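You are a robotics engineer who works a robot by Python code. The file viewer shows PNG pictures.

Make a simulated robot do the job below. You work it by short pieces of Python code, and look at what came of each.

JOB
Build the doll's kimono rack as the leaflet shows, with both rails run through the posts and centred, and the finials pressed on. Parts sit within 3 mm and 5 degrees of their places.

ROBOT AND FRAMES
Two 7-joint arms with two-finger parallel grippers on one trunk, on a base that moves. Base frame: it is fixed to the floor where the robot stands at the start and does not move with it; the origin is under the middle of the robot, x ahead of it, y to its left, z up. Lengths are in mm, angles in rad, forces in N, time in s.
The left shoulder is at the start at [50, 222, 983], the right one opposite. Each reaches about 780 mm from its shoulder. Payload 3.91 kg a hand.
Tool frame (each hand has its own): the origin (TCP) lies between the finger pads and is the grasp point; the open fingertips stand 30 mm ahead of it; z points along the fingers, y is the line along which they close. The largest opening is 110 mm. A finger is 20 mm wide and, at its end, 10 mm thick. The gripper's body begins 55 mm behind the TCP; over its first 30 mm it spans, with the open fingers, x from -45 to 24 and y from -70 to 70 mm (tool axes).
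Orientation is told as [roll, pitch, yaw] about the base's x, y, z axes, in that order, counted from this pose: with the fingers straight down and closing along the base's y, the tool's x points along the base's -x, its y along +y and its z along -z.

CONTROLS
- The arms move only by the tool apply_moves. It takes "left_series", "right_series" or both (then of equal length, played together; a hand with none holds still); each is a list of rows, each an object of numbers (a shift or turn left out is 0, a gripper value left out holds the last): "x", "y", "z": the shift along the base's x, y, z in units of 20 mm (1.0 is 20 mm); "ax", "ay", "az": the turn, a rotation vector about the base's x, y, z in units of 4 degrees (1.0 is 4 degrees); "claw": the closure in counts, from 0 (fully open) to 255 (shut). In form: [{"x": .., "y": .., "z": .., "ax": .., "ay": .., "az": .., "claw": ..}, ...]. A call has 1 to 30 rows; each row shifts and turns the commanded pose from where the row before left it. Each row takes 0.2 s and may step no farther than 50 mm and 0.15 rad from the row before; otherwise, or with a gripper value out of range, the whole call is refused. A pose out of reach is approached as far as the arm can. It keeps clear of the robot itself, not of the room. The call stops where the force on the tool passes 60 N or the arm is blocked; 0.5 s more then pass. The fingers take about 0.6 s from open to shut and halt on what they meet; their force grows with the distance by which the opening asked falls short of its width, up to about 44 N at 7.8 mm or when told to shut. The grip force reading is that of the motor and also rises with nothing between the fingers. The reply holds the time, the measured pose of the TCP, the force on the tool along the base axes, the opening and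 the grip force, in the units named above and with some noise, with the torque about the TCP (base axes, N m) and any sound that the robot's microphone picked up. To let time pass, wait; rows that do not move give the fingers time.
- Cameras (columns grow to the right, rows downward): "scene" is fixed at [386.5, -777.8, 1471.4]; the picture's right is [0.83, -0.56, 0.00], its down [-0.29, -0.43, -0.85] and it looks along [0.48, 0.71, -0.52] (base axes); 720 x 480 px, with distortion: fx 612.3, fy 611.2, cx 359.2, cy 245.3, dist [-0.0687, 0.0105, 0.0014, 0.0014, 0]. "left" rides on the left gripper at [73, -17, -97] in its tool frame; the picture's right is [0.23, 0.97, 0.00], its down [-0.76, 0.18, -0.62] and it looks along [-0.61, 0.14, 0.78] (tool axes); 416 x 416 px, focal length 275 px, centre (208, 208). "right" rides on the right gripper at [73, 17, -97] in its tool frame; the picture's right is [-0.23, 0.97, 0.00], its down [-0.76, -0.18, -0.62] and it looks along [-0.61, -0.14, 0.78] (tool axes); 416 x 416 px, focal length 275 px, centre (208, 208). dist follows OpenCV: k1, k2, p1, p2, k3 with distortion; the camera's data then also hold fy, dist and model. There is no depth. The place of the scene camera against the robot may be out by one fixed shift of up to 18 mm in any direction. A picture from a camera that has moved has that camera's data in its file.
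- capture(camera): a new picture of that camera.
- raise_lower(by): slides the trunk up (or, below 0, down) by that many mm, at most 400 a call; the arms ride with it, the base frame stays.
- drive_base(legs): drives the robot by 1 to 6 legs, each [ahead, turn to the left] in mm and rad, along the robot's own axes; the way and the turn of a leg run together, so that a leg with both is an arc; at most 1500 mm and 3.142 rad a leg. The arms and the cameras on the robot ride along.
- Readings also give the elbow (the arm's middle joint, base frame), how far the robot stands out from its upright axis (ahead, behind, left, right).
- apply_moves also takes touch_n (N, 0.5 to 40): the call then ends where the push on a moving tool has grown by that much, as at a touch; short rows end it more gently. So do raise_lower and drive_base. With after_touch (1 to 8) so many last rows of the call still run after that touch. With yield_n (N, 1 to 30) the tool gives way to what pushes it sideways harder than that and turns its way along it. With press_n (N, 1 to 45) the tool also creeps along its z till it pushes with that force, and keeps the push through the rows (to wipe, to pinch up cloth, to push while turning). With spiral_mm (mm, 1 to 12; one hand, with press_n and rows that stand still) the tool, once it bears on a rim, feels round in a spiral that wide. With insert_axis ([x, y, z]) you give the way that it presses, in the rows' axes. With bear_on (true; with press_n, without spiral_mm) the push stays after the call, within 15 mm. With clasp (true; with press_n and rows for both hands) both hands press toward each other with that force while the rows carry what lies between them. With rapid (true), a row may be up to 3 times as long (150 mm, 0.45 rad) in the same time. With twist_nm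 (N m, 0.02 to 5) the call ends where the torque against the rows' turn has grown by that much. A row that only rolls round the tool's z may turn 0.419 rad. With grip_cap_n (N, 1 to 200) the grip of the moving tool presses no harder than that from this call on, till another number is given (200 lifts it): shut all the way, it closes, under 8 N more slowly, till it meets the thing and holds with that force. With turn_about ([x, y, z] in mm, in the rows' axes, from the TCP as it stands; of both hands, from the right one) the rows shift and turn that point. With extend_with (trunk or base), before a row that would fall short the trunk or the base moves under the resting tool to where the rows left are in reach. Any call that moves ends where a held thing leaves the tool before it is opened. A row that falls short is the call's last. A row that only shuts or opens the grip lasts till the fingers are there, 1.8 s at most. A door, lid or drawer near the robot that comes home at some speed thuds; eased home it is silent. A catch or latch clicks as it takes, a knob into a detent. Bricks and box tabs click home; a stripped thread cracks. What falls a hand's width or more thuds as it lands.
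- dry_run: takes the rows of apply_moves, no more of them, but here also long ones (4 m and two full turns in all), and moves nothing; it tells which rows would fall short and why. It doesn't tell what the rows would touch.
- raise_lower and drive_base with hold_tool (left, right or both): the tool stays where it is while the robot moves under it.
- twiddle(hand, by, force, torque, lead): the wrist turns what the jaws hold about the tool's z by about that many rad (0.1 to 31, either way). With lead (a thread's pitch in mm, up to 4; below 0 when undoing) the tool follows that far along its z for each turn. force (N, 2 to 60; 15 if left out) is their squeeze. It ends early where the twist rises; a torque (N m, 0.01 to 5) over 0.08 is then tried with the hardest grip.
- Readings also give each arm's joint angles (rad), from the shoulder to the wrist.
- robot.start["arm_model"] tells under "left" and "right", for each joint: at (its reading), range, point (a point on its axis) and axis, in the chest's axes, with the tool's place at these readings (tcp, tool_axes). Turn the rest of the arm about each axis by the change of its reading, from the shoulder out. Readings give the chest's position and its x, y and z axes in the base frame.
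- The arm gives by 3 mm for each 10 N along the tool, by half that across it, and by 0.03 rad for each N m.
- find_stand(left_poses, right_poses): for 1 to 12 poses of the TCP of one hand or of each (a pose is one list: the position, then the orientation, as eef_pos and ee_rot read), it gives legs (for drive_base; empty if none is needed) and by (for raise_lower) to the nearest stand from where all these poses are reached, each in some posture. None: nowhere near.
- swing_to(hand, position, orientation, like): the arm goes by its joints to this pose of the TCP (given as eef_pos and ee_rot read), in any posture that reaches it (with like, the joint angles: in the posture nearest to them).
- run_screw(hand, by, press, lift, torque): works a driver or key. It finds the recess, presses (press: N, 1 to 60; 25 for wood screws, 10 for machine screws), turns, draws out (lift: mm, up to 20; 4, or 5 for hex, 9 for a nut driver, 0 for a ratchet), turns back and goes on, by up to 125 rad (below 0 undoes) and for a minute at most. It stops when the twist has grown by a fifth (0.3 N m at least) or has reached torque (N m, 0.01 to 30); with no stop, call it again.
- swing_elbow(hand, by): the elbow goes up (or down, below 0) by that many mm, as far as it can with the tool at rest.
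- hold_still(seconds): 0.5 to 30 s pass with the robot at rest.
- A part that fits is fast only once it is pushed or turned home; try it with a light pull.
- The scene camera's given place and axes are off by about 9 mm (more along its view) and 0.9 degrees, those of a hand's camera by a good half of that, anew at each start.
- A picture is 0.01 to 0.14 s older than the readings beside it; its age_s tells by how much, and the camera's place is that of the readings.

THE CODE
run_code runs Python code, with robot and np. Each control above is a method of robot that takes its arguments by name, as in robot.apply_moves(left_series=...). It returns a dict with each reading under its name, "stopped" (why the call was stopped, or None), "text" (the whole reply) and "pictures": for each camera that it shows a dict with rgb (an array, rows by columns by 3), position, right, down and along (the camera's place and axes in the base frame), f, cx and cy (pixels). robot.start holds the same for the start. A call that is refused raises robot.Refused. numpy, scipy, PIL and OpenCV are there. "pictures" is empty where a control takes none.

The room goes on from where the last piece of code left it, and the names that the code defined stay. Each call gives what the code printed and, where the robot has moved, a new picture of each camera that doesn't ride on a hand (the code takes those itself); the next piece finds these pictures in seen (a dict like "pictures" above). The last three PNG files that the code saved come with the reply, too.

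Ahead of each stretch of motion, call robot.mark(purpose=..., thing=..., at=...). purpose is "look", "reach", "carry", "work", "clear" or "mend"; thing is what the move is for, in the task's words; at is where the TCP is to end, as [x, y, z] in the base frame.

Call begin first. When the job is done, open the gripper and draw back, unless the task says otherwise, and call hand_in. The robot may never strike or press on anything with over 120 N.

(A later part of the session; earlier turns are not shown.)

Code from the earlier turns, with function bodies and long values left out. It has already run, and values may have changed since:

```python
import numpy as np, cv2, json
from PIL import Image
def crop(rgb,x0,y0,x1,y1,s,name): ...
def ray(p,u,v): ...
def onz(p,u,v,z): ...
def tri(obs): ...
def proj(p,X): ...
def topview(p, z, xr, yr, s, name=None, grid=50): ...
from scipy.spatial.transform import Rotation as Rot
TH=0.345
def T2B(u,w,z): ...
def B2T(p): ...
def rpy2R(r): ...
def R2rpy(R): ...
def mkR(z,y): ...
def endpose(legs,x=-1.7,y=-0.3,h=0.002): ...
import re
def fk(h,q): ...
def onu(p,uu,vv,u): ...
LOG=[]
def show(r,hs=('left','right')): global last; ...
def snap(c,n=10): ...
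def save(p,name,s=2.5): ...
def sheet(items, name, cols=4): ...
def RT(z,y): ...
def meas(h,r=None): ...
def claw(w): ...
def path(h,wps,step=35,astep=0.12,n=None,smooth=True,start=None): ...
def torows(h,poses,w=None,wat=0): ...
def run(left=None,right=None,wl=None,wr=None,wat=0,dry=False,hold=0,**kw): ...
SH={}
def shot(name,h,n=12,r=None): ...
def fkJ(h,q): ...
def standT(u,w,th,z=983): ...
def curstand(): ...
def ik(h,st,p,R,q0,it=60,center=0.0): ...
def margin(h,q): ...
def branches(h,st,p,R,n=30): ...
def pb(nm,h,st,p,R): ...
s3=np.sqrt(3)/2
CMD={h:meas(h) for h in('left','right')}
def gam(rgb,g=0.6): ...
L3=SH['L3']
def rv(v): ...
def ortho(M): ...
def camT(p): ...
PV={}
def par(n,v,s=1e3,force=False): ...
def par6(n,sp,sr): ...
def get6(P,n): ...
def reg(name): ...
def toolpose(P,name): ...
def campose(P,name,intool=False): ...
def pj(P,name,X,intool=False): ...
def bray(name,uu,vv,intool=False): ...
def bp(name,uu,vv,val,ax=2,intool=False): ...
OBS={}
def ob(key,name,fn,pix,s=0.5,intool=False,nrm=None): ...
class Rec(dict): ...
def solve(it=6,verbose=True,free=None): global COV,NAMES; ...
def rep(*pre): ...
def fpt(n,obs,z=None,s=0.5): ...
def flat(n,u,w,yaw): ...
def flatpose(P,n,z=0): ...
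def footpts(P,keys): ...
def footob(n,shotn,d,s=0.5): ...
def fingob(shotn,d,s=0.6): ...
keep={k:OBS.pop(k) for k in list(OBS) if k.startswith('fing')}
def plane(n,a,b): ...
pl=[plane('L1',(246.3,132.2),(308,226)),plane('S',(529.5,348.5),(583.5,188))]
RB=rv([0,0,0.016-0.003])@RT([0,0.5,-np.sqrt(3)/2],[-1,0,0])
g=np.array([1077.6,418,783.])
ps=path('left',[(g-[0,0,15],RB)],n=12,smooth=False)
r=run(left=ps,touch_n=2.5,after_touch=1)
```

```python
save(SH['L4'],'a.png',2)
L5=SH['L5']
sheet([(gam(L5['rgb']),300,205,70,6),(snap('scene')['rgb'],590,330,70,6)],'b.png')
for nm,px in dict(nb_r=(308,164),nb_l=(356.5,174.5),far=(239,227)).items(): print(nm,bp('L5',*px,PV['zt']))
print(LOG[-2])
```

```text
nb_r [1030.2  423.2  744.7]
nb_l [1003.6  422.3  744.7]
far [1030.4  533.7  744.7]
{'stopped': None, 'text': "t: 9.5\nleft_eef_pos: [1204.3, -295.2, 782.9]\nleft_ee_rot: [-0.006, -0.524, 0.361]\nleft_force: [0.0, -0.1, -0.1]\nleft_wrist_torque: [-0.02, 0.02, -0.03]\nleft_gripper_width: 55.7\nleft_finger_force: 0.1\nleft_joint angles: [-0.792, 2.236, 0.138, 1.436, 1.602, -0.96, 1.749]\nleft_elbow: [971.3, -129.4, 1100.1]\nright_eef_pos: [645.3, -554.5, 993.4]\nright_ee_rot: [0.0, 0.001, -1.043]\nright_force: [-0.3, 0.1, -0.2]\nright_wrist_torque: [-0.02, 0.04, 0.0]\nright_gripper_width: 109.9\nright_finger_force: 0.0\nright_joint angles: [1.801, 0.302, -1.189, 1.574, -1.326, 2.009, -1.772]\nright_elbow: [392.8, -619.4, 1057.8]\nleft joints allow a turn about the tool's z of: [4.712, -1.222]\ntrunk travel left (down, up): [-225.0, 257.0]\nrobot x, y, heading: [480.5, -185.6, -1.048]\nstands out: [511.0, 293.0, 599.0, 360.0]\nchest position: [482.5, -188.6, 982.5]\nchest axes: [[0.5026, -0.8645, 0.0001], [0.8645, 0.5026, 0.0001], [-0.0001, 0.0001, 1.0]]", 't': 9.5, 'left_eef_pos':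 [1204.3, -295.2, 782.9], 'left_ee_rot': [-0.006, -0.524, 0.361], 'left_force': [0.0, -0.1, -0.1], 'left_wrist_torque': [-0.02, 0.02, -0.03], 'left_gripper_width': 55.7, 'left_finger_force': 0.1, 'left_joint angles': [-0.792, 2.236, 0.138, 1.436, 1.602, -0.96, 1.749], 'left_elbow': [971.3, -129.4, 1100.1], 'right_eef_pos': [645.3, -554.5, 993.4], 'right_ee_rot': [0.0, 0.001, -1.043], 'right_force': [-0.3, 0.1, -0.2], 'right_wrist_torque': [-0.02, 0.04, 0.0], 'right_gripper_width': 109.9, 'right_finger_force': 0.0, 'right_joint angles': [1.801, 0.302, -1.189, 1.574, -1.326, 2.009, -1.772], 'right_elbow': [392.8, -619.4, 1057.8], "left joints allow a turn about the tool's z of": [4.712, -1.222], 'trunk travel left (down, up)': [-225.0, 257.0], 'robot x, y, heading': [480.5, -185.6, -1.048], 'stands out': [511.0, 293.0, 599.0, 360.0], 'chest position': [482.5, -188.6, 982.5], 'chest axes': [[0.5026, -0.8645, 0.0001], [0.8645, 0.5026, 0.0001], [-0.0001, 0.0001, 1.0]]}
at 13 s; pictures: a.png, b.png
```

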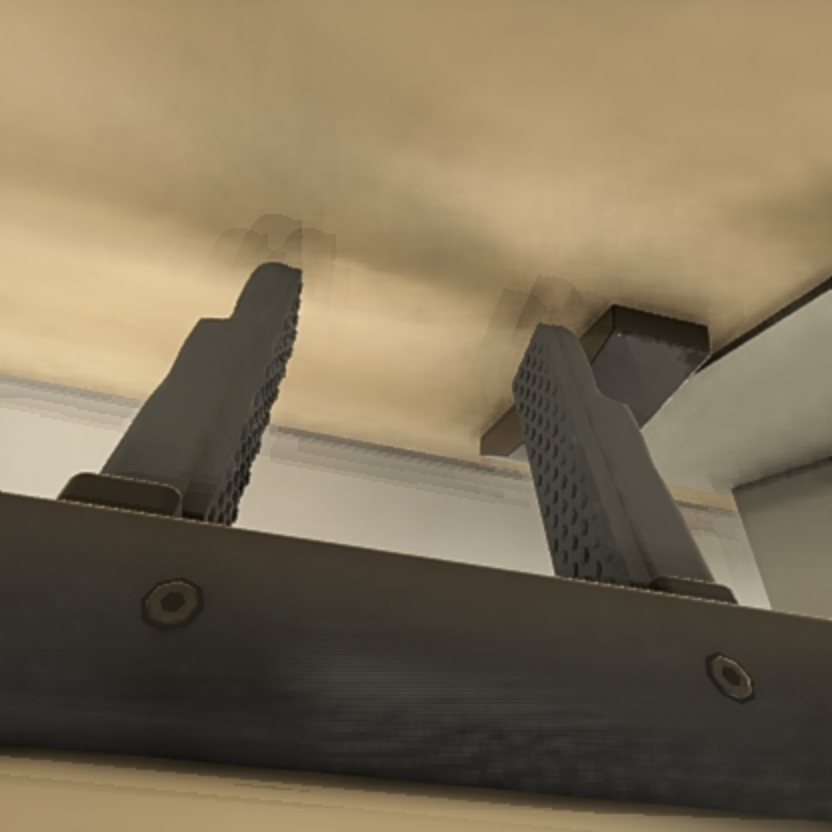

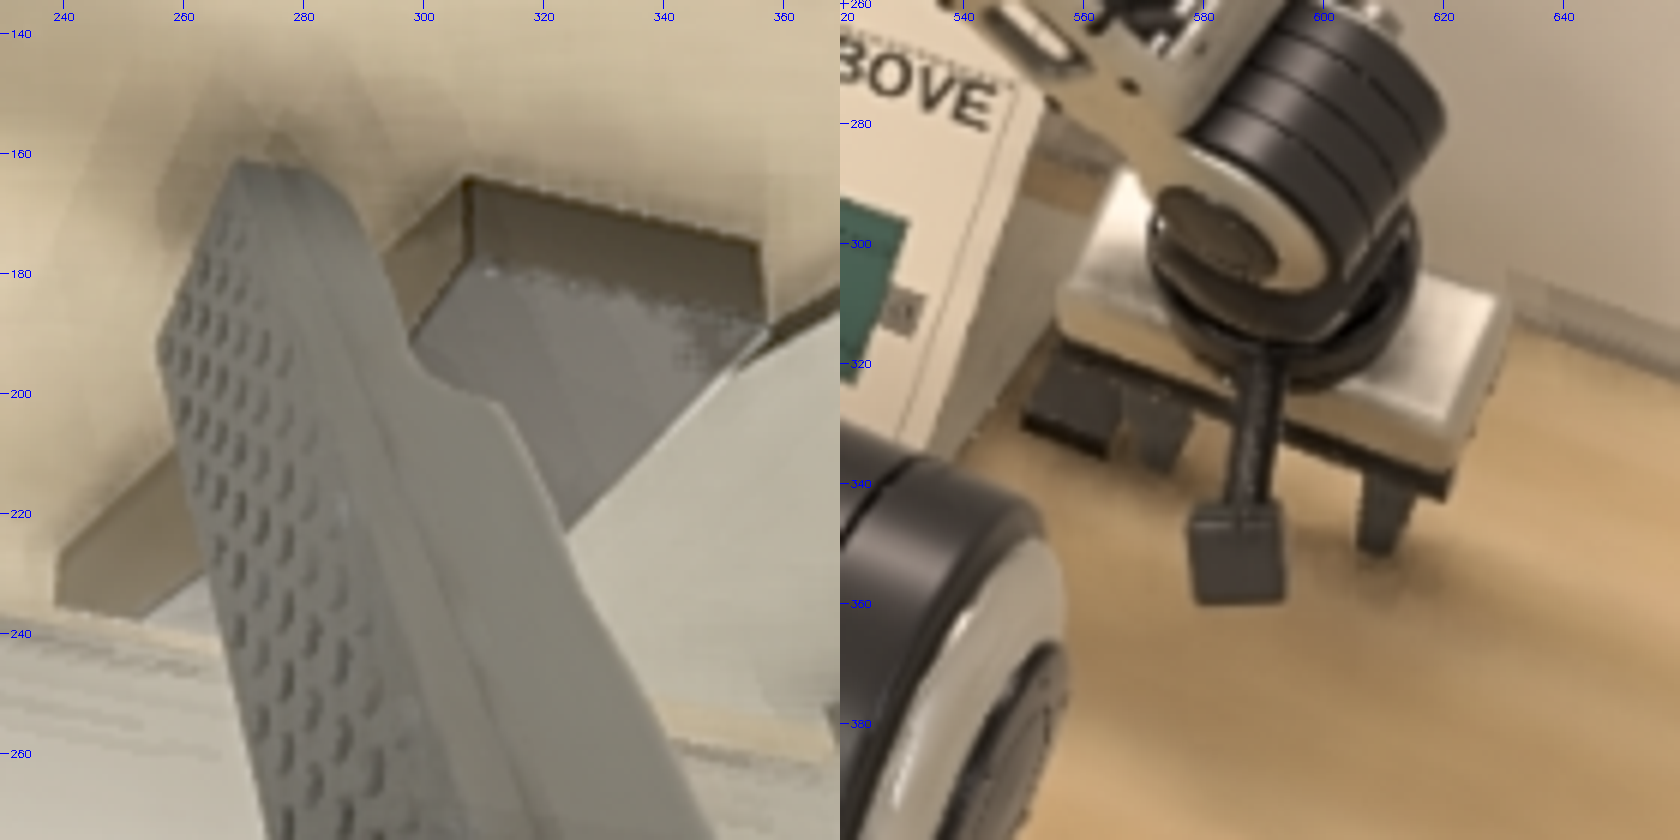

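```python
L4=SH['L4']
sheet([(gam(L4['rgb']),330,165,35,10),(gam(L4['rgb']),250,220,35,10),(gam(L5['rgb']),333,178,35,10),(gam(L5['rgb']),250,228,35,10)],'a.png',2)
print('strut',bp('L5',368,253,746),bp('L3',354,205,746))
```

```text
strut [905.1 532.6 746. ] [907.1 530.3 746. ]
at 13 s; pictures: a.png
```

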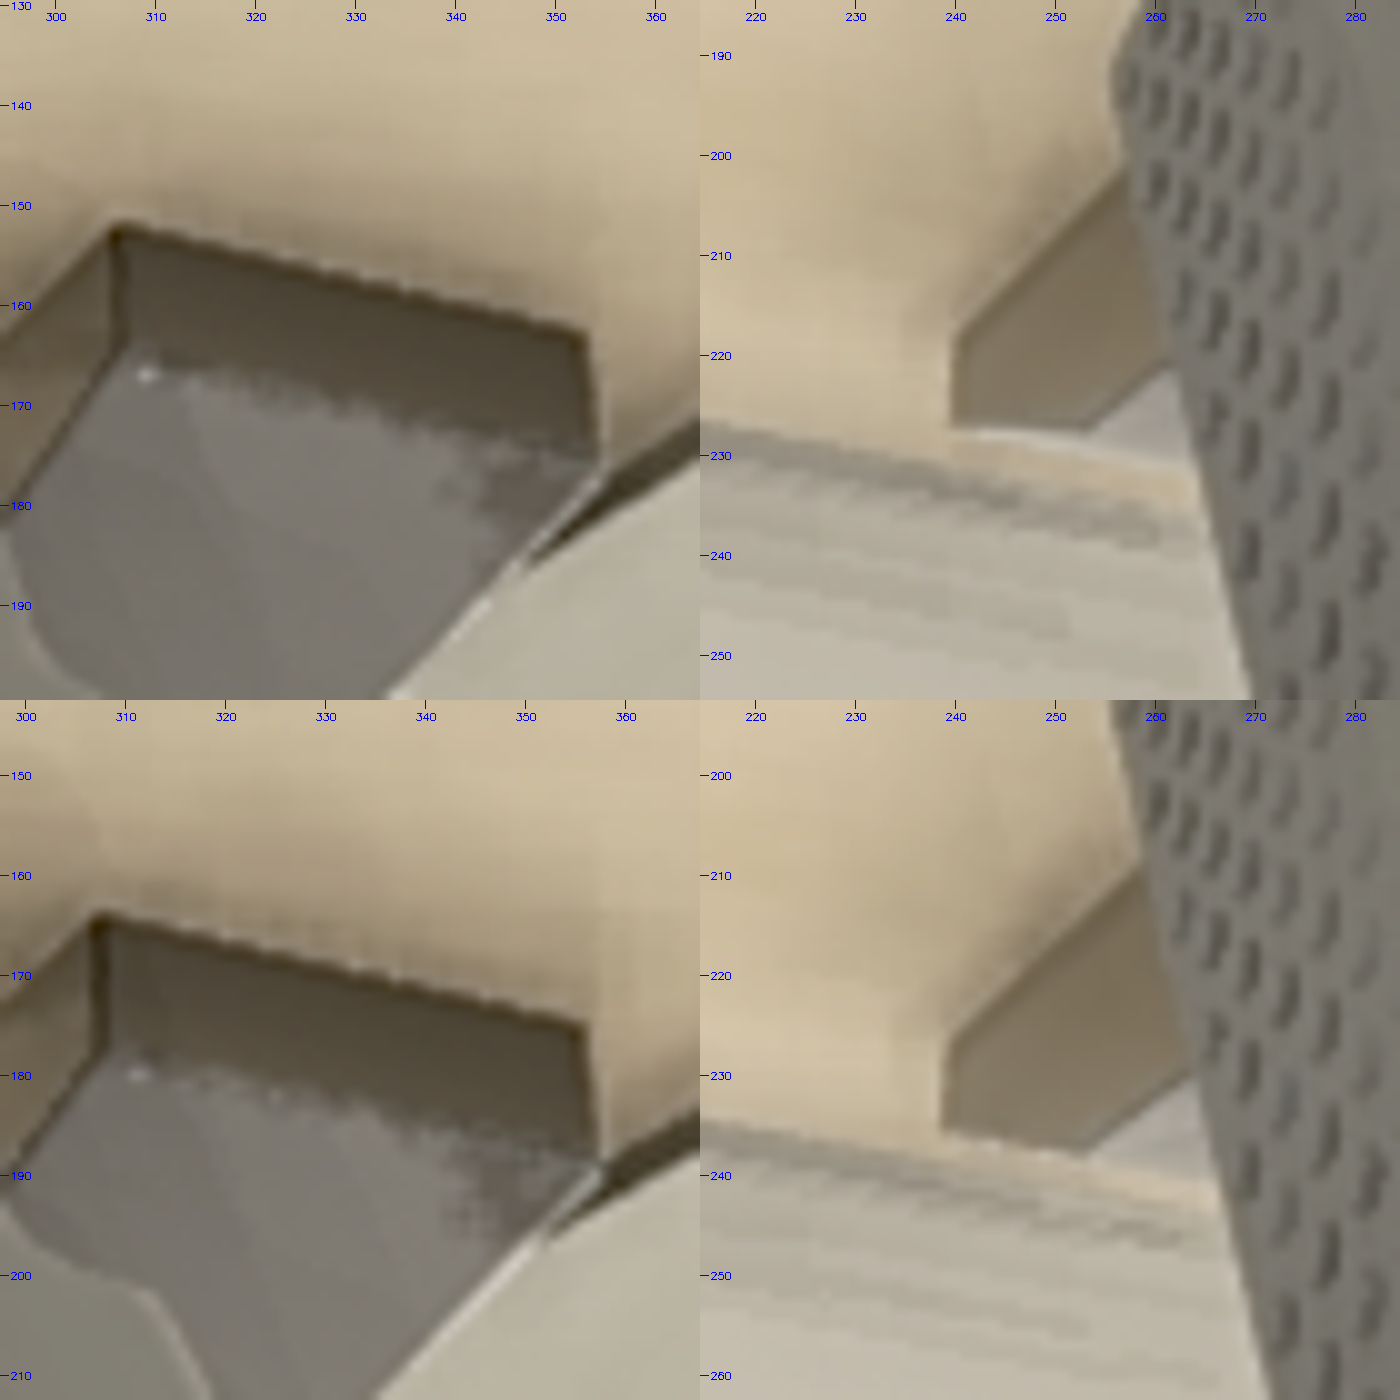

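```python
flat('B1',1017,478,0)
footob('B1','L4',{('b',-1,1):(308.8,151.5),('b',-1,-1):(356,162.3),('e',-1,1):(310,164.5),('e',-1,-1):(357.7,176.3),('b',1,1):(240,217.5),('e',1,1):(239.4,227.3),('k',1,1):(253,227.7)})
footob('B1','L5',{('b',-1,1):(307.3,163.5),('b',-1,-1):(356.2,174.6),('e',-1,1):(307.6,177),('e',-1,-1):(357.7,188.7),('b',1,1):(239.4,226),('e',1,1):(238.6,235.7),('k',1,1):(253,238)})
fpt('strut',[('L3',354,205),('L5',368,253)],z=746,s=1)
OBS['touchL']=lambda P:np.array([(P['zt']+0.866*P['fin.z']+0.5*P['fin.x']-771.5)/1.0])
solve(6);rep('Eleft','zt','foot','B1','fin')
b1=np.array([PV['B1.u'],PV['B1.w'],PV['zt']+PV['foot.H']])
edge=RB@np.array([10,59,PV['fin.z']])
tg=b1-edge+[-1,0,5];print('tcp',tg)
robot.mark(purpose='mend',thing='far foot, to draw it away from the leaflet',at=list(map(float,T2B(*tg))))
p=CMD['left'][0]
ps=path('left',[(p+[0,6,24],RB)],n=2,smooth=False);ps+=path('left',[(tg+[0,-20,3],RB),(tg,RB)],step=18,start=ps[-1])
t=run(left=ps,dry=True)
if 'fall short' not in t:
    run(left=ps,wl=110,wat=2)
    save(shot('L6','left'),'a.png');reg('L6')
```

```text
{'jigc@S': 1.4}
Eleft.rx=0.0100(0.0028)  Eleft.ry=0.0051(0.0022)  Eleft.rz=-0.0026(0.0020)  Eleft.x=-6.28(0.56)  Eleft.y=3.26(0.46)  Eleft.z=2.22(1.81)
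zt=744.63(1.66)
foot.H=19.60(0.28)  foot.L=109.13(0.63)  foot.Lt=38.17(1.13)  foot.W=27.33(0.23)  foot.he=8.32(0.18)  foot.hh=5.77(0.15)
B1.u=1016.76(0.67)  B1.w=475.98(1.30)  B1.yaw=-0.0029(0.0041)
fin.x=9.57(0.12)  fin.y=1.15(0.32)  fin.z=25.17(1.96)
tcp [1074.8  472.8  796. ]
dry 6 rows: every row is in reach
t 14.5 stopped: None
left T [1075.9  474.2  798.8] z [-0.004, 0.5, -0.866] y [-1.0, -0.019, -0.007] F [ 0.1 -1.3 -0.2] Tq [0.01, -0.03, 0.01] w 110.0 g 0.1 
   elbow [ 844.1  261.6 1086.5] q [-0.848, 2.197, 0.175, 1.211, 1.702, -0.96, 1.515]
  * left joints allow a turn about the tool's z of [4.363, -1.745]
   err left [1.1 1.4 2.8] [ 0.5 -6.9  6. ]
at 14 s; pictures: scene, a.png
```

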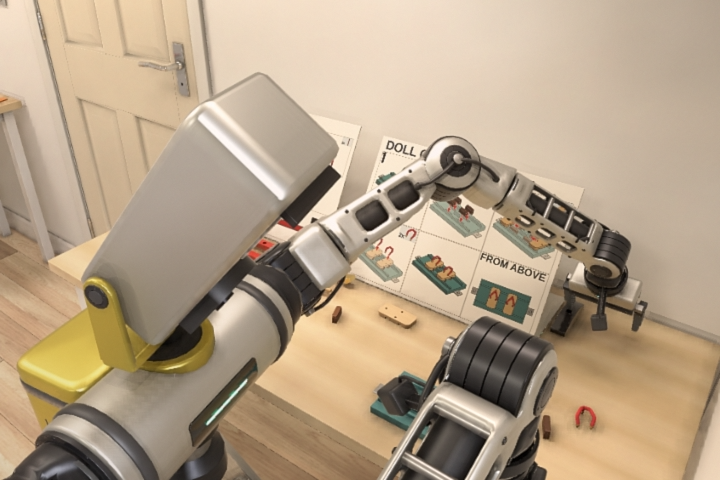

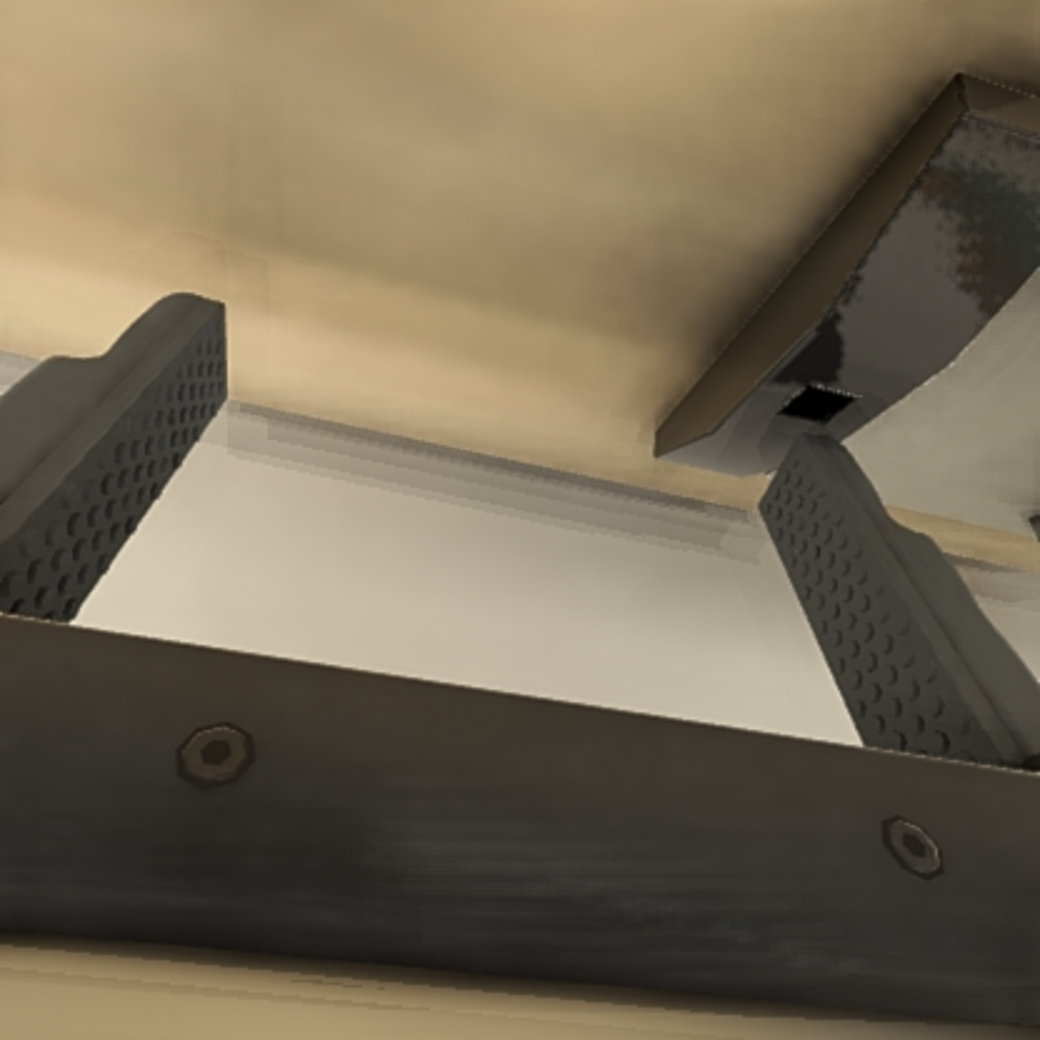

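```python
def run(left=None,right=None,wl=None,wr=None,wat=0,dry=False,hold=0,**kw):
    ps={h:list(v) for h,v in(('left',left),('right',right)) if v is not None}
    N=max(len(v) for v in ps.values())+hold
    for h in ps: ps[h]+= [ps[h][-1]]*(N-len(ps[h]))
    args={h+'_series':torows(h,ps[h],{'left':wl,'right':wr}[h],wat) for h in ps}
    if dry:
        t=robot.dry_run(**args)['text'];print('dry',N,'rows:',t);return t
    r=robot.apply_moves(**args,**kw);show(r,tuple(ps))
    for h in ps:
        m=meas(h,r);e=m[0]-ps[h][-1][0];er=Rot.from_matrix(m[1]@ps[h][-1][1].T).as_rotvec()
        print('   err',h,e,np.round(er*1000,1))
        if r['stopped'] or kw.get('press_n') or kw.get('yield_n') or any('touch' in k for k in r) or 'fall short' in r['text'] or 'fell short' in r['text']: CMD[h]=m
        else: CMD[h]=ps[h][-1]
    return r
def sync(h): CMD[h]=meas(h)
def rel(h,d,n,R=None):
    p,Q=CMD[h];return path(h,[(p+np.array(d,float),Q if R is None else R)],n=n,smooth=False)
sync('left')
r=run(left=rel('left',[0,-0.5,-14],11),touch_n=3)
save(shot('L7','left'),'a.png',2);reg('L7')
```

```text
t 16.7 stopped: stopped in row 9 (left hand): the force on the tool changed by as much as was asked; the commanded pose now lies on the row's line, as far along as the tool got
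left T [1075.4  473.7  792.4] z [-0.003, 0.499, -0.867] y [-1.0, -0.018, -0.006] F [-0.4  0.1  1.3] Tq [-0.03, 0.0, 0.06] w 110.0 g 0.1 
   elbow [ 843.9  264.  1083.1] q [-0.873, 2.196, 0.178, 1.206, 1.698, -0.946, 1.522]
  * left joints allow a turn about the tool's z of [4.363, -1.745]
  * stopped in row 9 (left hand) the force on the tool changed by as much as was asked; the commanded pose now lies on the row's line, as far along as the tool got
   err left [-0.5  0.   7.6] [-2.   0.8 -1.5]
at 17 s; pictures: scene, a.png
```

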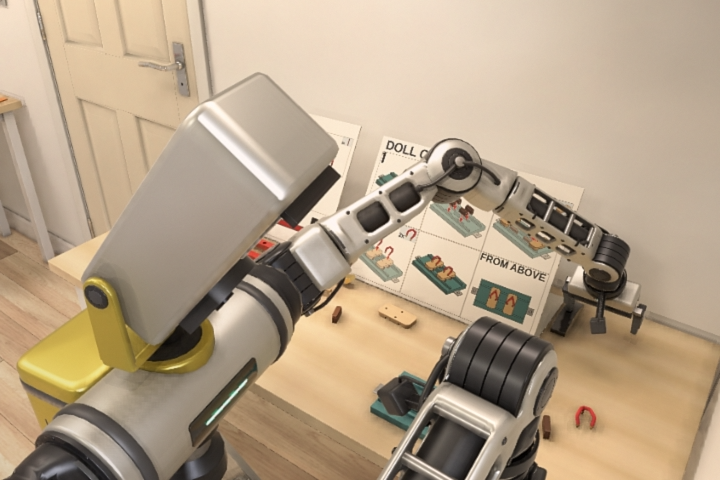

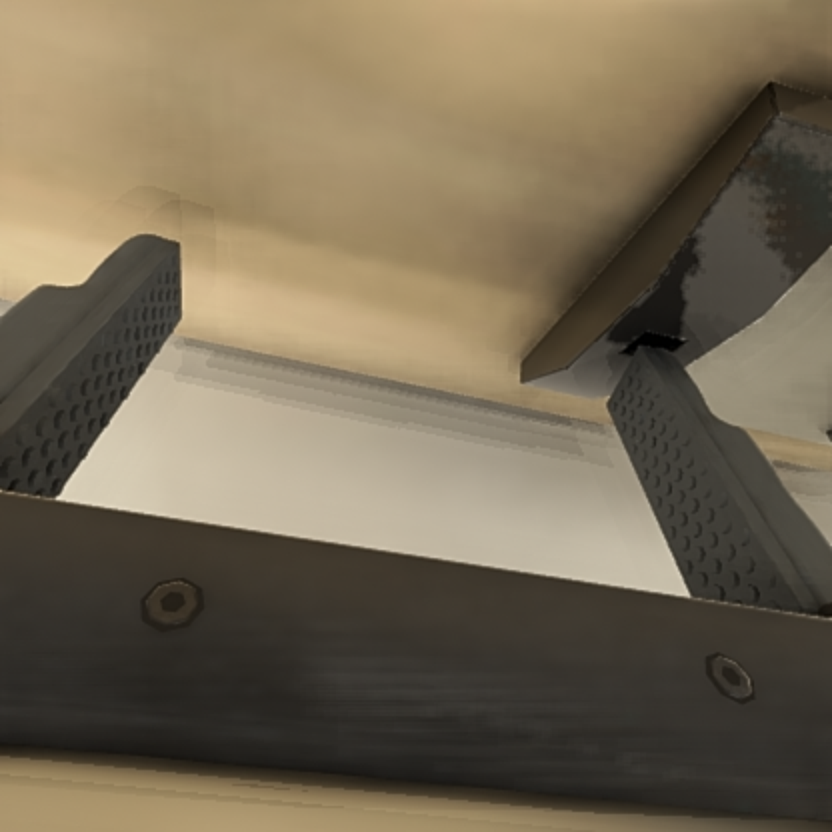

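```python
robot.mark(purpose='mend',thing='far foot, drawn away from the leaflet',at=list(map(float,T2B(1136,473.7,792))))
ps=rel('left',[61,0,0],8)
try: r=run(left=ps,press_n=5,insert_axis=[0,0,-1])
except robot.Refused as e:
    print(e); r=run(left=ps,press_n=5)
save(shot('L8','left'),'a.png',2);reg('L8')
```

```text
t 18.8 stopped: None
left T [1135.7  474.5  789.1] z [-0.015, 0.503, -0.864] y [-1.0, -0.019, 0.006] F [-1.5  0.2  4.6] Tq [0.01, 0.28, 0.05] w 110.0 g 0.1 
   elbow [ 905.6  241.2 1054.8] q [-1.161, 2.351, 0.367, 0.86, 1.876, -1.002, 1.377]
  * left joints allow a turn about the tool's z of [4.363, -1.745]
   err left [-0.7  0.7 -3.3] [ 4.8 12.2  1. ]
at 19 s; pictures: scene, a.png
```

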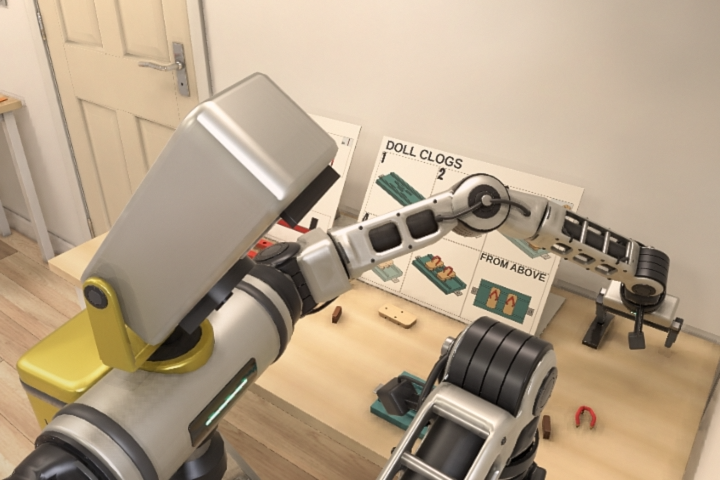

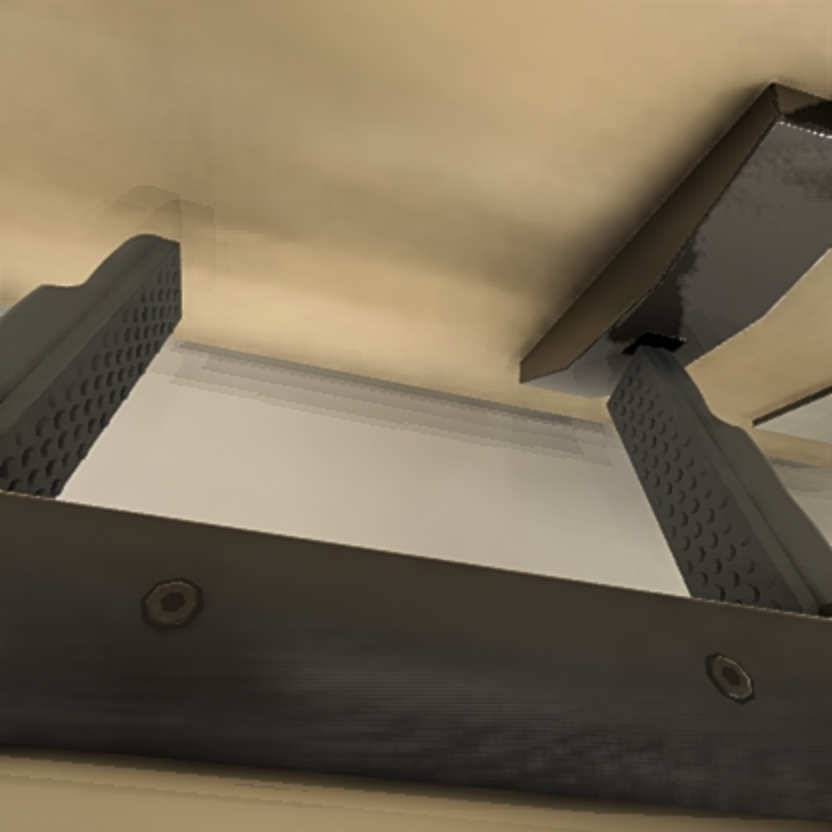

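```python
for n in('L6','L7','L8'): print(n,SH[n]['tool'][0],SH[n]['prior'][0])
print(bp('L8',386,41,PV['zt']),bp('L8',260.3,183,PV['zt']),bp('L7',385,40.7,PV['zt']),bp('L7',260.3,183,PV['zt']))
RB=RT([0,0.5,-np.sqrt(3)/2],[-1,0,0])
g=np.array([1076.5,460,776.5])
robot.mark(purpose='reach',thing='far foot of the kimono rack',at=list(map(float,T2B(*g))))
p=CMD['left'][0]
ps=path('left',[(p+[0,0,13],RB)],n=1);ps+=path('left',[(g+[0,3,26],RB)],n=3,start=ps[-1]);ps+=path('left',[(g+[0,1,20],RB),(g,RB)],n=4,start=ps[-1])
run(left=ps,wl=58,wat=1)
save(shot('L9','left'),'a.png',2);reg('L9')
```

```text
L6 [1075.9  474.2  798.8] [1076.2  473.6  798.6]
L7 [1075.4  473.7  792.4] [1075.3  473.7  791.3]
L8 [1135.7  474.5  789.1] [1136.5  474.4  789.1]
[1090.8  421.8  744.6] [1089.9  532.8  744.6] [1029.2  422.1  744.6] [1028.2  534.8  744.6]
t 20.8 stopped: None
left T [1079.5  460.   774.4] z [0.006, 0.496, -0.868] y [-1.0, 0.004, -0.005] F [0.2 0.2 0.5] Tq [0.01, 0.01, -0.05] w 57.9 g 0.0 
   elbow [ 846.2  265.6 1079.6] q [-0.89, 2.19, 0.194, 1.264, 1.648, -0.922, 1.581]
  * left joints allow a turn about the tool's z of [4.538, -1.396]
   err left [ 3.   0.  -2.1] [-4.6 -5.2 -4. ]
at 21 s; pictures: scene, a.png
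```

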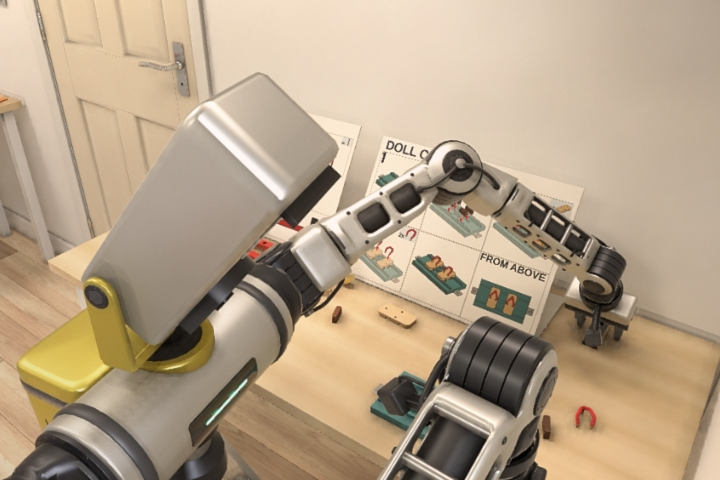

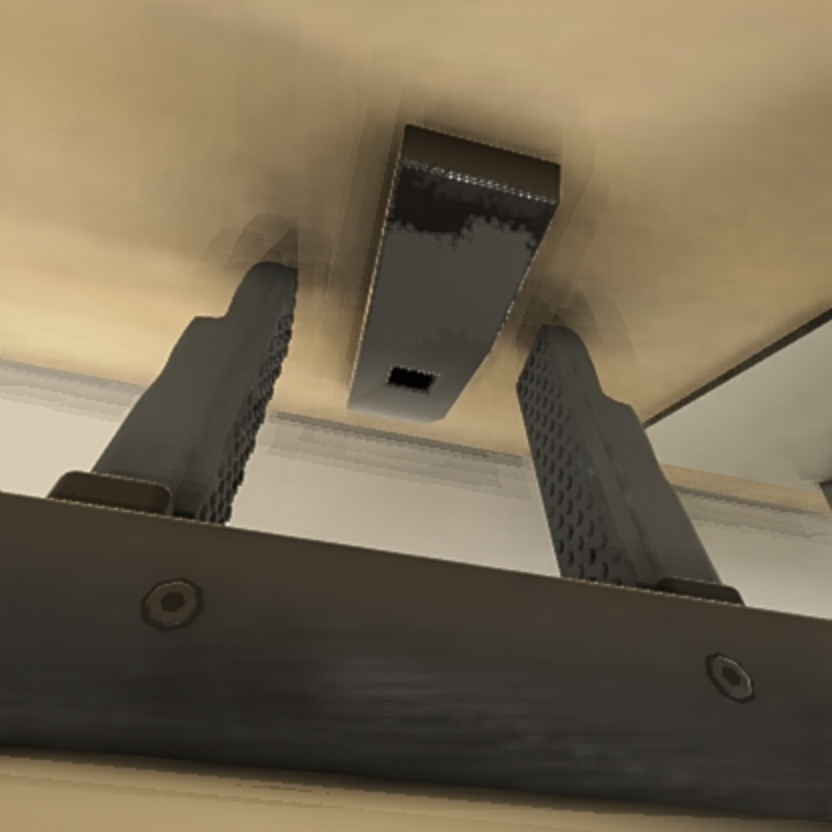

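```python
r=run(left=rel('left',[0,0,0],1),wl=0)
save(shot('L10','left'),'b.png',2);reg('L10')
def tv(name,z,ur,wr,s,out=None,grid=20,g=1.0):
    p=SH[name];us=np.arange(ur[0],ur[1],1/s);ws=np.arange(wr[1],wr[0],-1/s)
    Wg,Ug=np.meshgrid(ws,us,indexing='ij');X=np.stack([Ug.ravel(),Wg.ravel(),np.full(Ug.size,z)],1)
    uv=pj(PV,name,X).astype(np.float32);c,C=campose(PV,name);uv[(X-c)@C[:,2]<=0]=-10
    im=np.ascontiguousarray(gam(cv2.remap(p['rgb'],uv[:,0].reshape(Ug.shape),uv[:,1].reshape(Ug.shape),cv2.INTER_CUBIC),g))
    ov=im.copy()
    for w in np.arange(np.ceil(wr[0]/grid)*grid,wr[1],grid):
        r_=int(round((wr[1]-w)*s));cv2.line(ov,(0,r_),(im.shape[1],r_),(0,90,255),1)
    for u in np.arange(np.ceil(ur[0]/grid)*grid,ur[1],grid):
        c_=int(round((u-ur[0])*s));cv2.line(ov,(c_,0),(c_,im.shape[0]),(0,90,255),1)
    im=cv2.addWeighted(im,0.75,ov,0.25,0)
    for w in np.arange(np.ceil(wr[0]/grid)*grid,wr[1],grid): cv2.putText(im,str(int(w)),(2,int((wr[1]-w)*s)-2),0,0.35,(0,0,255),1)
    for u in np.arange(np.ceil(ur[0]/grid)*grid,ur[1],grid): cv2.putText(im,str(int(u)),(int((u-ur[0])*s)+2,12),0,0.35,(0,0,255),1)
    if out: Image.fromarray(im).save(out)
    return im
tv('S',768,(-20,720),(-20,400),2.4,'a.png');
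```

```text
t 21.4 stopped: None
left T [1078.8  459.9  774.7] z [0.009, 0.497, -0.868] y [-1.0, 0.003, -0.008] F [ 1.1  0.6 -0.3] Tq [0.02, 0.02, 0.0] w 26.9 g 43.6 
   elbow [ 846.2  265.6 1079.6] q [-0.89, 2.189, 0.194, 1.264, 1.648, -0.923, 1.58]
  * left_mean force [-0.02, -0.23, 0.5]
  * right_mean force [-0.1, 0.17, -0.23]
  * left joints allow a turn about the tool's z of [4.538, -1.396]
   err left [ 2.3 -0.1 -1.8] [-3.6 -7.8 -3.5]
at 21 s; pictures: scene, b.png, a.png
```

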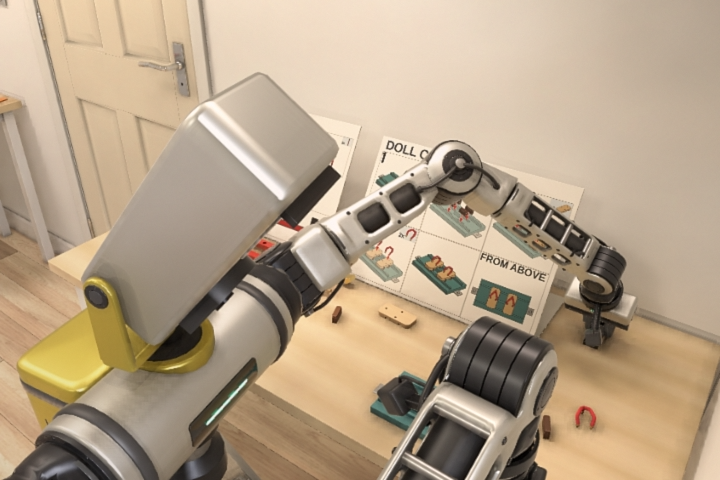

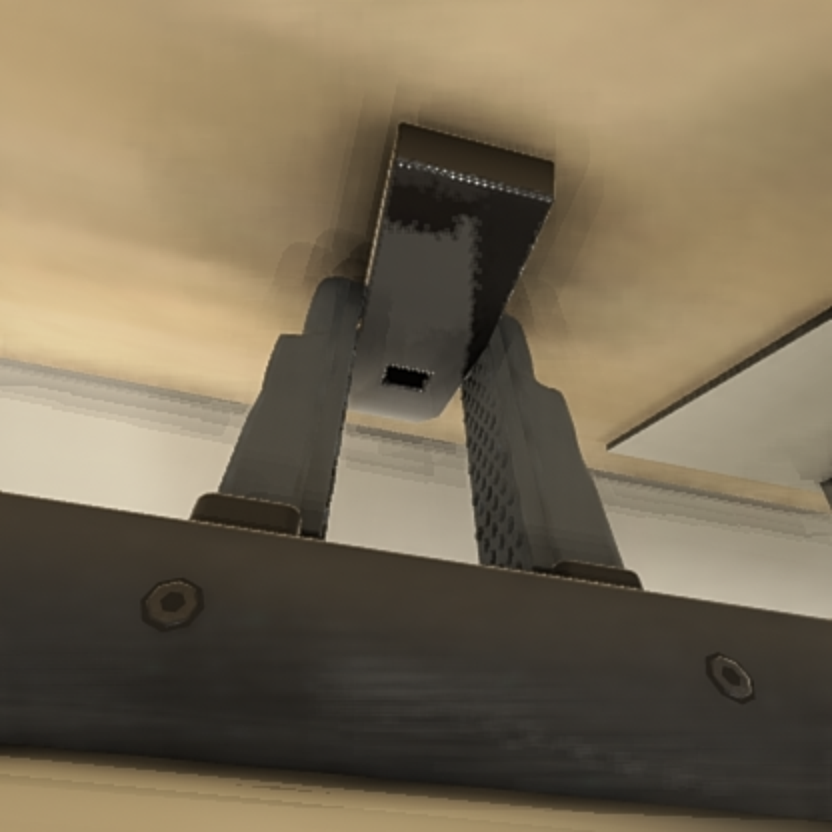

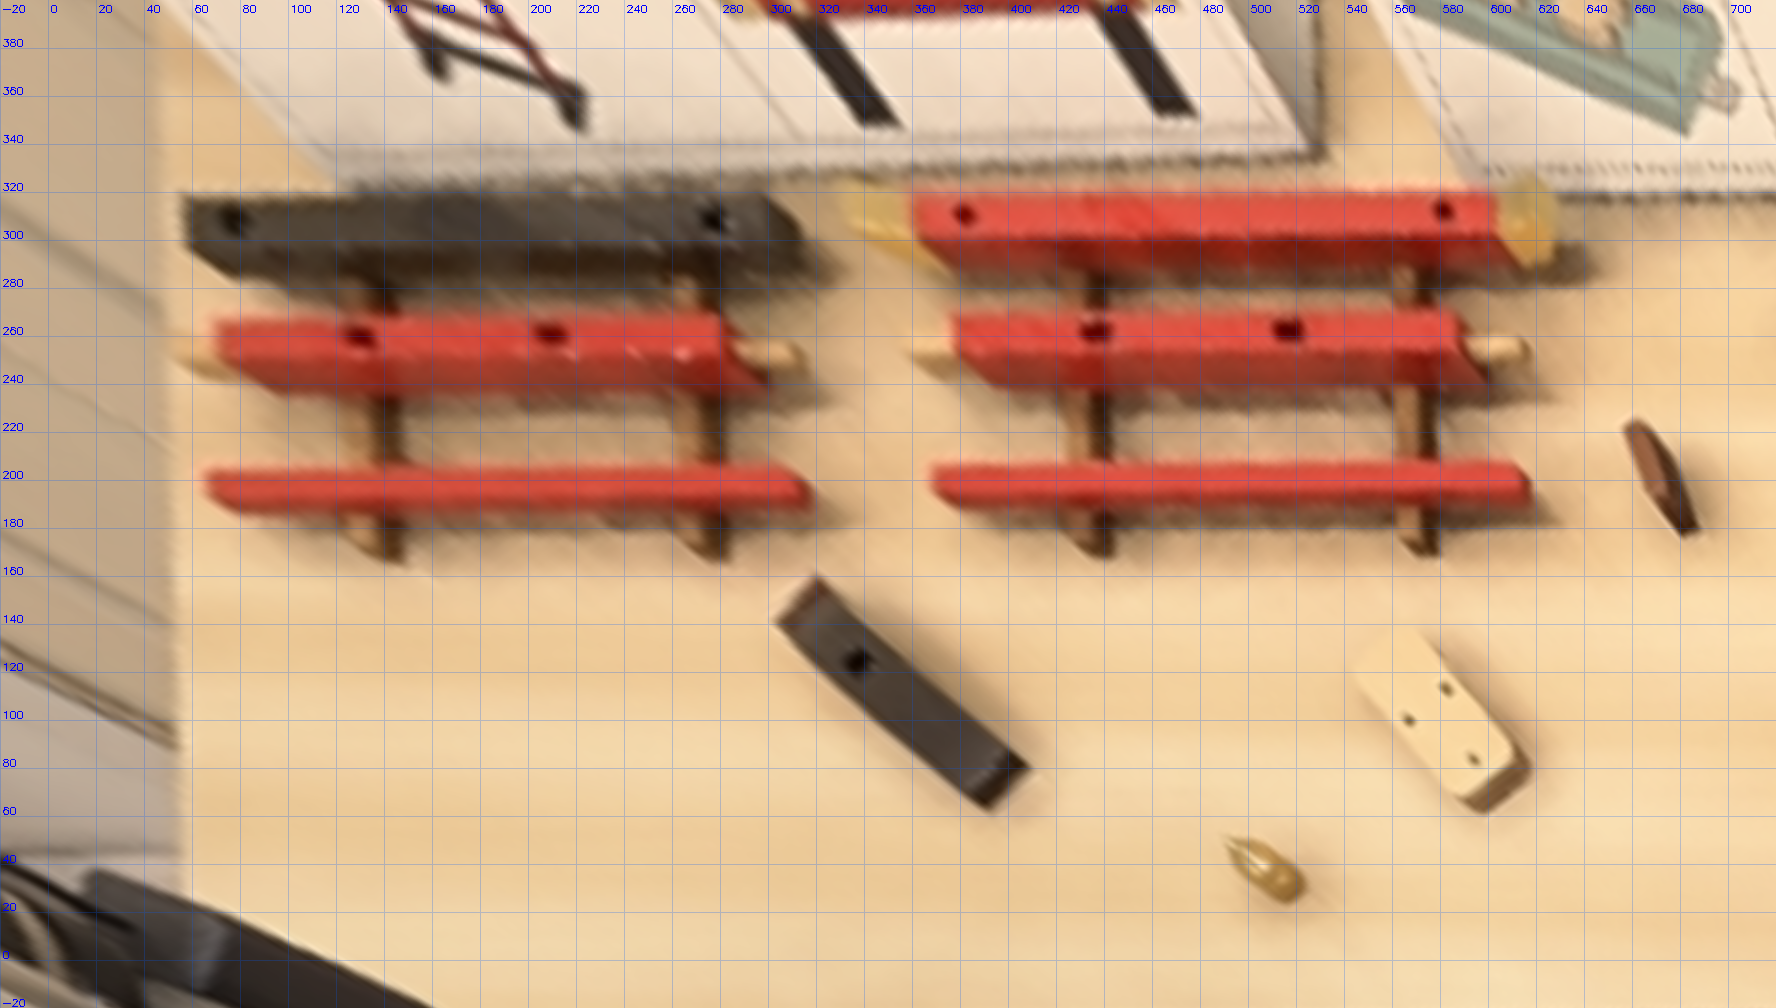

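```python
st=curstand();sync('right')
def dry_long(h,wps,n_each):
    ps=[];s=None
    for w,n in zip(wps,n_each):
        ps+=path(h,[w],n=n,smooth=False,start=ps[-1] if ps else None)
    t=robot.dry_run(**{h+'_series':torows(h,ps)})['text'];m=re.search(r'\(row (\d+): ([^;]*);',t)
    return (ps[int(m.group(1))-1][0],int(m.group(1)),m.group(2)) if m else None
Rr=CMD['right'][1]
for z in (450,350):
  for a,b in (((380,-200),(150,-200)),((330,-380),(130,-180)),((100,-480),(100,-150)),((-100,-480),(-100,-150))):
    A=st[1]@np.array([a[0],a[1],0])+[st[0][0],st[0][1],z];B=st[1]@np.array([b[0],b[1],0])+[st[0][0],st[0][1],z]
    o=dry_long('right',[(A+[0,0,300],Rr),(A,Rr),(B,Rr)],[3,3,24])
    print(z,a,None if o is None else ((st[1].T@(o[0]-st[0]))[:2],o[1:]))
ms=standT(375,-275,0,983)
RBm=RT([0,0.5,-s3],[-1,0,0])
for A,Bp in (([130,60,950],[185,60,860]),([60,20,930],[185,60,860]),([0,0,900],[100,30,880]),([0,0,900],[0,0,900])):
    q0,e0,p0=ik('left',ms,A,RBm,[-0.9,2.0,0.2,1.6,1.5,-1.0,1.0],it=100,center=0.1)
    q1,e1,p1=ik('left',ms,Bp,RBm,[1.5,1.2,-2.0,2.0,0.8,-1.1,1.2],it=100,center=0.1)
    print(A,np.round(q0,2).tolist(),round(e0,1),np.round(q1,2).tolist(),round(e1,1))
    print('   ',[ (ms[1]@fkJ('left',q0+(q1-q0)*a)[0]+ms[0]).round().tolist() for a in np.linspace(0,1,7)])
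```

```text
450 (380, -200) (array([ 293.8, -200. ]), (15, "the arm would meet the robot's body"))
450 (330, -380) (array([ 221.7, -271.7]), (19, "the arm would meet the robot's body"))
450 (100, -480) (array([ 200.9, -334. ]), (2, 'joint 4 at its end (1 is at the shoulder)'))
450 (-100, -480) (array([  67.6, -334. ]), (2, 'joint 4 at its end (1 is at the shoulder)'))
350 (380, -200) (array([ 303.3, -200. ]), (14, "the arm would meet the robot's body"))
350 (330, -380) (array([ 221.7, -271.7]), (19, "the arm would meet the robot's body"))
350 (100, -480) (array([ 200.9, -334. ]), (2, 'joint 4 at its end (1 is at the shoulder)'))
350 (-100, -480) (array([ 235.2, -187.9]), (1, 'joint 4 at its end (1 is at the shoulder)'))
[130, 60, 950] [-0.06, 2.04, 0.57, 2.47, 1.77, -1.23, 1.12] 0.0 [1.79, 1.03, -1.56, 2.47, 1.33, -1.55, 1.44] 40.9
    [[130.0, 60.0, 950.0], [87.0, 59.0, 939.0], [79.0, 61.0, 916.0], [101.0, 68.0, 894.0], [139.0, 75.0, 879.0], [174.0, 80.0, 870.0], [189.0, 84.0, 866.0]]
[60, 20, 930] [0.76, 1.83, -0.25, 2.39, 1.8, -1.41, 0.73] 51.0 [1.79, 1.03, -1.56, 2.47, 1.33, -1.55, 1.44] 40.9
    [[46.0, 43.0, 947.0], [60.0, 52.0, 923.0], [85.0, 62.0, 904.0], [115.0, 71.0, 889.0], [146.0, 77.0, 879.0], [172.0, 81.0, 871.0], [189.0, 84.0, 866.0]]
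[0, 0, 900] [1.17, 2.12, -0.89, 2.41, 1.8, -1.16, 0.4] 34.5 [2.84, 1.31, -2.54, 2.29, 1.69, -1.32, 0.86] 116.4
    [[-15.0, 13.0, 908.0], [11.0, 31.0, 892.0], [44.0, 51.0, 884.0], [76.0, 67.0, 883.0], [97.0, 79.0, 886.0], [99.0, 88.0, 893.0], [79.0, 93.0, 905.0]]
[0, 0, 900] [1.17, 2.12, -0.89, 2.41, 1.8, -1.16, 0.4] 34.5 [1.86, 2.0, -1.37, 2.49, 1.64, -1.49, 0.49] 12.0
    [[-15.0, 13.0, 908.0], [-15.0, 9.0, 906.0], [-14.0, 6.0, 904.0], [-12.0, 5.0, 903.0], [-10.0, 4.0, 902.0], [-8.0, 4.0, 902.0], [-5.0, 4.0, 903.0]]
at 21 s; pictures: scene
```

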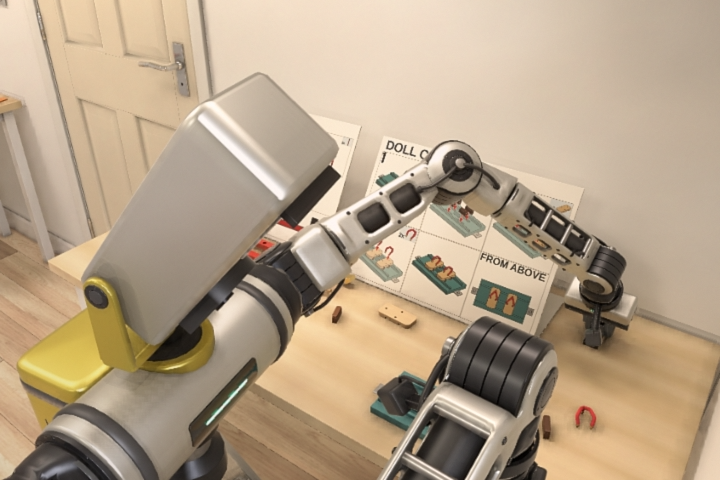

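```python
ms=standT(375,-290,0,1090)
for A in ([150,130,1000],[110,110,1000],[60,100,1000],[110,130,1050]):
    Bp=[185,72,850]
    q0,e0,p0=ik('left',ms,A,RBm,[-0.9,2.0,0.2,1.6,1.5,-1.0,1.0],it=100,center=0.1)
    for seed in([1.3,1.0,-1.8,2.2,0.6,-1.2,1.4],[0.6,0.8,-1.0,2.2,0.4,-1.3,1.0]):
        q1,e1,p1=ik('left',ms,Bp,RBm,seed,it=100)
        print(A,np.round(q0,2).tolist(),round(e0,1),np.round(q1,2).tolist(),round(e1,1),p1[3])
        print('   ',[ (ms[1]@fkJ('left',q0+(q1-q0)*a)[0]+ms[0]).round().tolist() for a in np.linspace(0,1,7)])
```

```text
[150, 130, 1000] [-0.57, 2.21, 0.72, 2.26, 1.5, -1.05, 1.23] 0.0 [1.38, 1.05, -1.73, 2.47, 0.73, -1.4, 1.52] 0.0 [ -95.3  -77.9 1056. ]
    [[150.0, 130.0, 1000.0], [48.0, 116.0, 989.0], [5.0, 90.0, 951.0], [20.0, 77.0, 904.0], [75.0, 76.0, 869.0], [140.0, 76.0, 854.0], [185.0, 72.0, 850.0]]
[150, 130, 1000] [-0.57, 2.21, 0.72, 2.26, 1.5, -1.05, 1.23] 0.0 [0.61, 0.93, -0.9, 2.47, 0.61, -1.68, 1.18] 0.0 [ -76.4 -120.7  940.8]
    [[150.0, 130.0, 1000.0], [61.0, 119.0, 985.0], [13.0, 96.0, 950.0], [10.0, 77.0, 906.0], [47.0, 71.0, 868.0], [110.0, 72.0, 848.0], [185.0, 72.0, 850.0]]
[110, 110, 1000] [-0.37, 2.07, 0.52, 2.33, 1.51, -1.05, 1.11] 0.0 [1.38, 1.05, -1.73, 2.47, 0.73, -1.4, 1.52] 0.0 [ -95.3  -77.9 1056. ]
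    [[110.0, 110.0, 1000.0], [45.0, 95.0, 976.0], [27.0, 80.0, 937.0], [51.0, 75.0, 897.0], [100.0, 75.0, 869.0], [151.0, 74.0, 855.0], [185.0, 72.0, 850.0]]
[110, 110, 1000] [-0.37, 2.07, 0.52, 2.33, 1.51, -1.05, 1.11] 0.0 [0.61, 0.93, -0.9, 2.47, 0.61, -1.68, 1.18] 0.0 [ -76.4 -120.7  940.8]
    [[110.0, 110.0, 1000.0], [52.0, 98.0, 974.0], [28.0, 83.0, 937.0], [35.0, 73.0, 898.0], [70.0, 70.0, 867.0], [123.0, 72.0, 850.0], [185.0, 72.0, 850.0]]
[60, 100, 1000] [-0.08, 1.89, 0.24, 2.31, 1.51, -1.11, 0.89] 0.0 [1.38, 1.05, -1.73, 2.47, 0.73, -1.4, 1.52] 0.0 [ -95.3  -77.9 1056. ]
    [[60.0, 100.0, 1000.0], [36.0, 88.0, 963.0], [44.0, 81.0, 924.0], [76.0, 78.0, 891.0], [119.0, 77.0, 869.0], [159.0, 75.0, 856.0], [185.0, 72.0, 850.0]]
[60, 100, 1000] [-0.08, 1.89, 0.24, 2.31, 1.51, -1.11, 0.89] 0.0 [0.61, 0.93, -0.9, 2.47, 0.61, -1.68, 1.18] 0.0 [ -76.4 -120.7  940.8]
    [[60.0, 100.0, 1000.0], [37.0, 89.0, 962.0], [37.0, 80.0, 923.0], [56.0, 75.0, 890.0], [90.0, 74.0, 865.0], [135.0, 73.0, 851.0], [185.0, 72.0, 850.0]]
[110, 130, 1050] [-0.36, 2.12, 0.64, 2.19, 1.68, -1.12, 0.98] 0.0 [1.38, 1.05, -1.73, 2.47, 0.73, -1.4, 1.52] 0.0 [ -95.3  -77.9 1056. ]
    [[110.0, 130.0, 1050.0], [29.0, 112.0, 1016.0], [3.0, 92.0, 964.0], [26.0, 83.0, 912.0], [82.0, 82.0, 875.0], [142.0, 79.0, 857.0], [185.0, 72.0, 850.0]]
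[110, 130, 1050] [-0.36, 2.12, 0.64, 2.19, 1.68, -1.12, 0.98] 0.0 [0.61, 0.93, -0.9, 2.47, 0.61, -1.68, 1.18] 0.0 [ -76.4 -120.7  940.8]
    [[110.0, 130.0, 1050.0], [38.0, 114.0, 1013.0], [6.0, 94.0, 963.0], [13.0, 80.0, 912.0], [53.0, 75.0, 872.0], [114.0, 75.0, 851.0], [185.0, 72.0, 850.0]]
at 21 s; pictures: none, as the robot has not moved
```

```python
st=curstand();sync('left')
carry=st[0]*[1,1,0]+st[1]@np.array([400,305,893.])
Rc=st[1]@standT(0,0,0)[1].T@RBm
robot.mark(purpose='carry',thing='first foot of the kimono rack',at=list(map(float,T2B(185,73,775))))
p,R=CMD['left']
ps=path('left',[(p+[2,-10,30],R),([1082,330,850],rv([0,0,-0.15])@R),(carry,Rc)],step=42,astep=0.13)
t=run(left=ps,dry=True)
if 'fall short' not in t:
    run(left=ps)
    shot('L11','left');reg('L11')
    st=curstand();d=np.array([375,-290])-st[0][:2];f=st[1][:2,0]
    th=last['robot x, y, heading'][2]-TH
    legs=[[float(d@f),0],[0,float(-th)]];print(legs,st[0][:2]+f*(d@f))
    r=robot.drive_base(legs=legs);show(r);sync('left');sync('right');print(curstand())
    save(shot('L12','left'),'a.png');reg('L12');save(shot('R3','right'),'b.png');reg('R3')
```

```text
dry 15 rows: every row is in reach
t 24.8 stopped: None
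left T [1069.   144.3  892.7] z [0.494, 0.089, -0.865] y [-0.176, 0.984, 0.001] F [ 0.4 -0.5  0.3] Tq [0.01, 0.02, 0.0] w 26.9 g 43.8 
   elbow [ 731.9  256.5 1139.5] q [-0.094, 2.121, 0.164, 2.304, 1.585, -0.895, 0.942]
  * left joints allow a turn about the tool's z of [3.84, -2.094]
   err left [-1.9 -0.4 -0.3] [ 1.3 -2.2 -0.5]
[[-361.8469507670423, 0], [0, 1.393]] [ 375.  -290.2]
t 30.7 stopped: None
left T [ 51.1  90.5 893.1] z [-0.027, 0.5, -0.866] y [-0.999, -0.048, 0.003] F [-0.5 -1.1 -0.5] Tq [0.0, -0.02, 0.02] w 27.0 g 44.4 
   elbow [ -99.4 -234.6 1144.7] q [-0.086, 2.133, 0.152, 2.302, 1.593, -0.885, 0.939]
right T [399.7 110.1 991.9] z [-0.001, -0.001, -1.0] y [-0.999, -0.047, 0.001] F [ 0.3 -0.   0.4] Tq [-0.02, -0.02, 0.02] w 109.9 g 0.0 
   elbow [ 650.5   52.2 1057.6] q [1.801, 0.304, -1.19, 1.576, -1.326, 2.009, -1.772]
(array([ 376. , -291.9,  984. ]), array([[-0.1, -1. ,  0. ],
       [ 1. , -0.1,  0. ],
       [ 0. ,  0. ,  1. ]]))
at 31 s; pictures: scene, a.png, b.png
```

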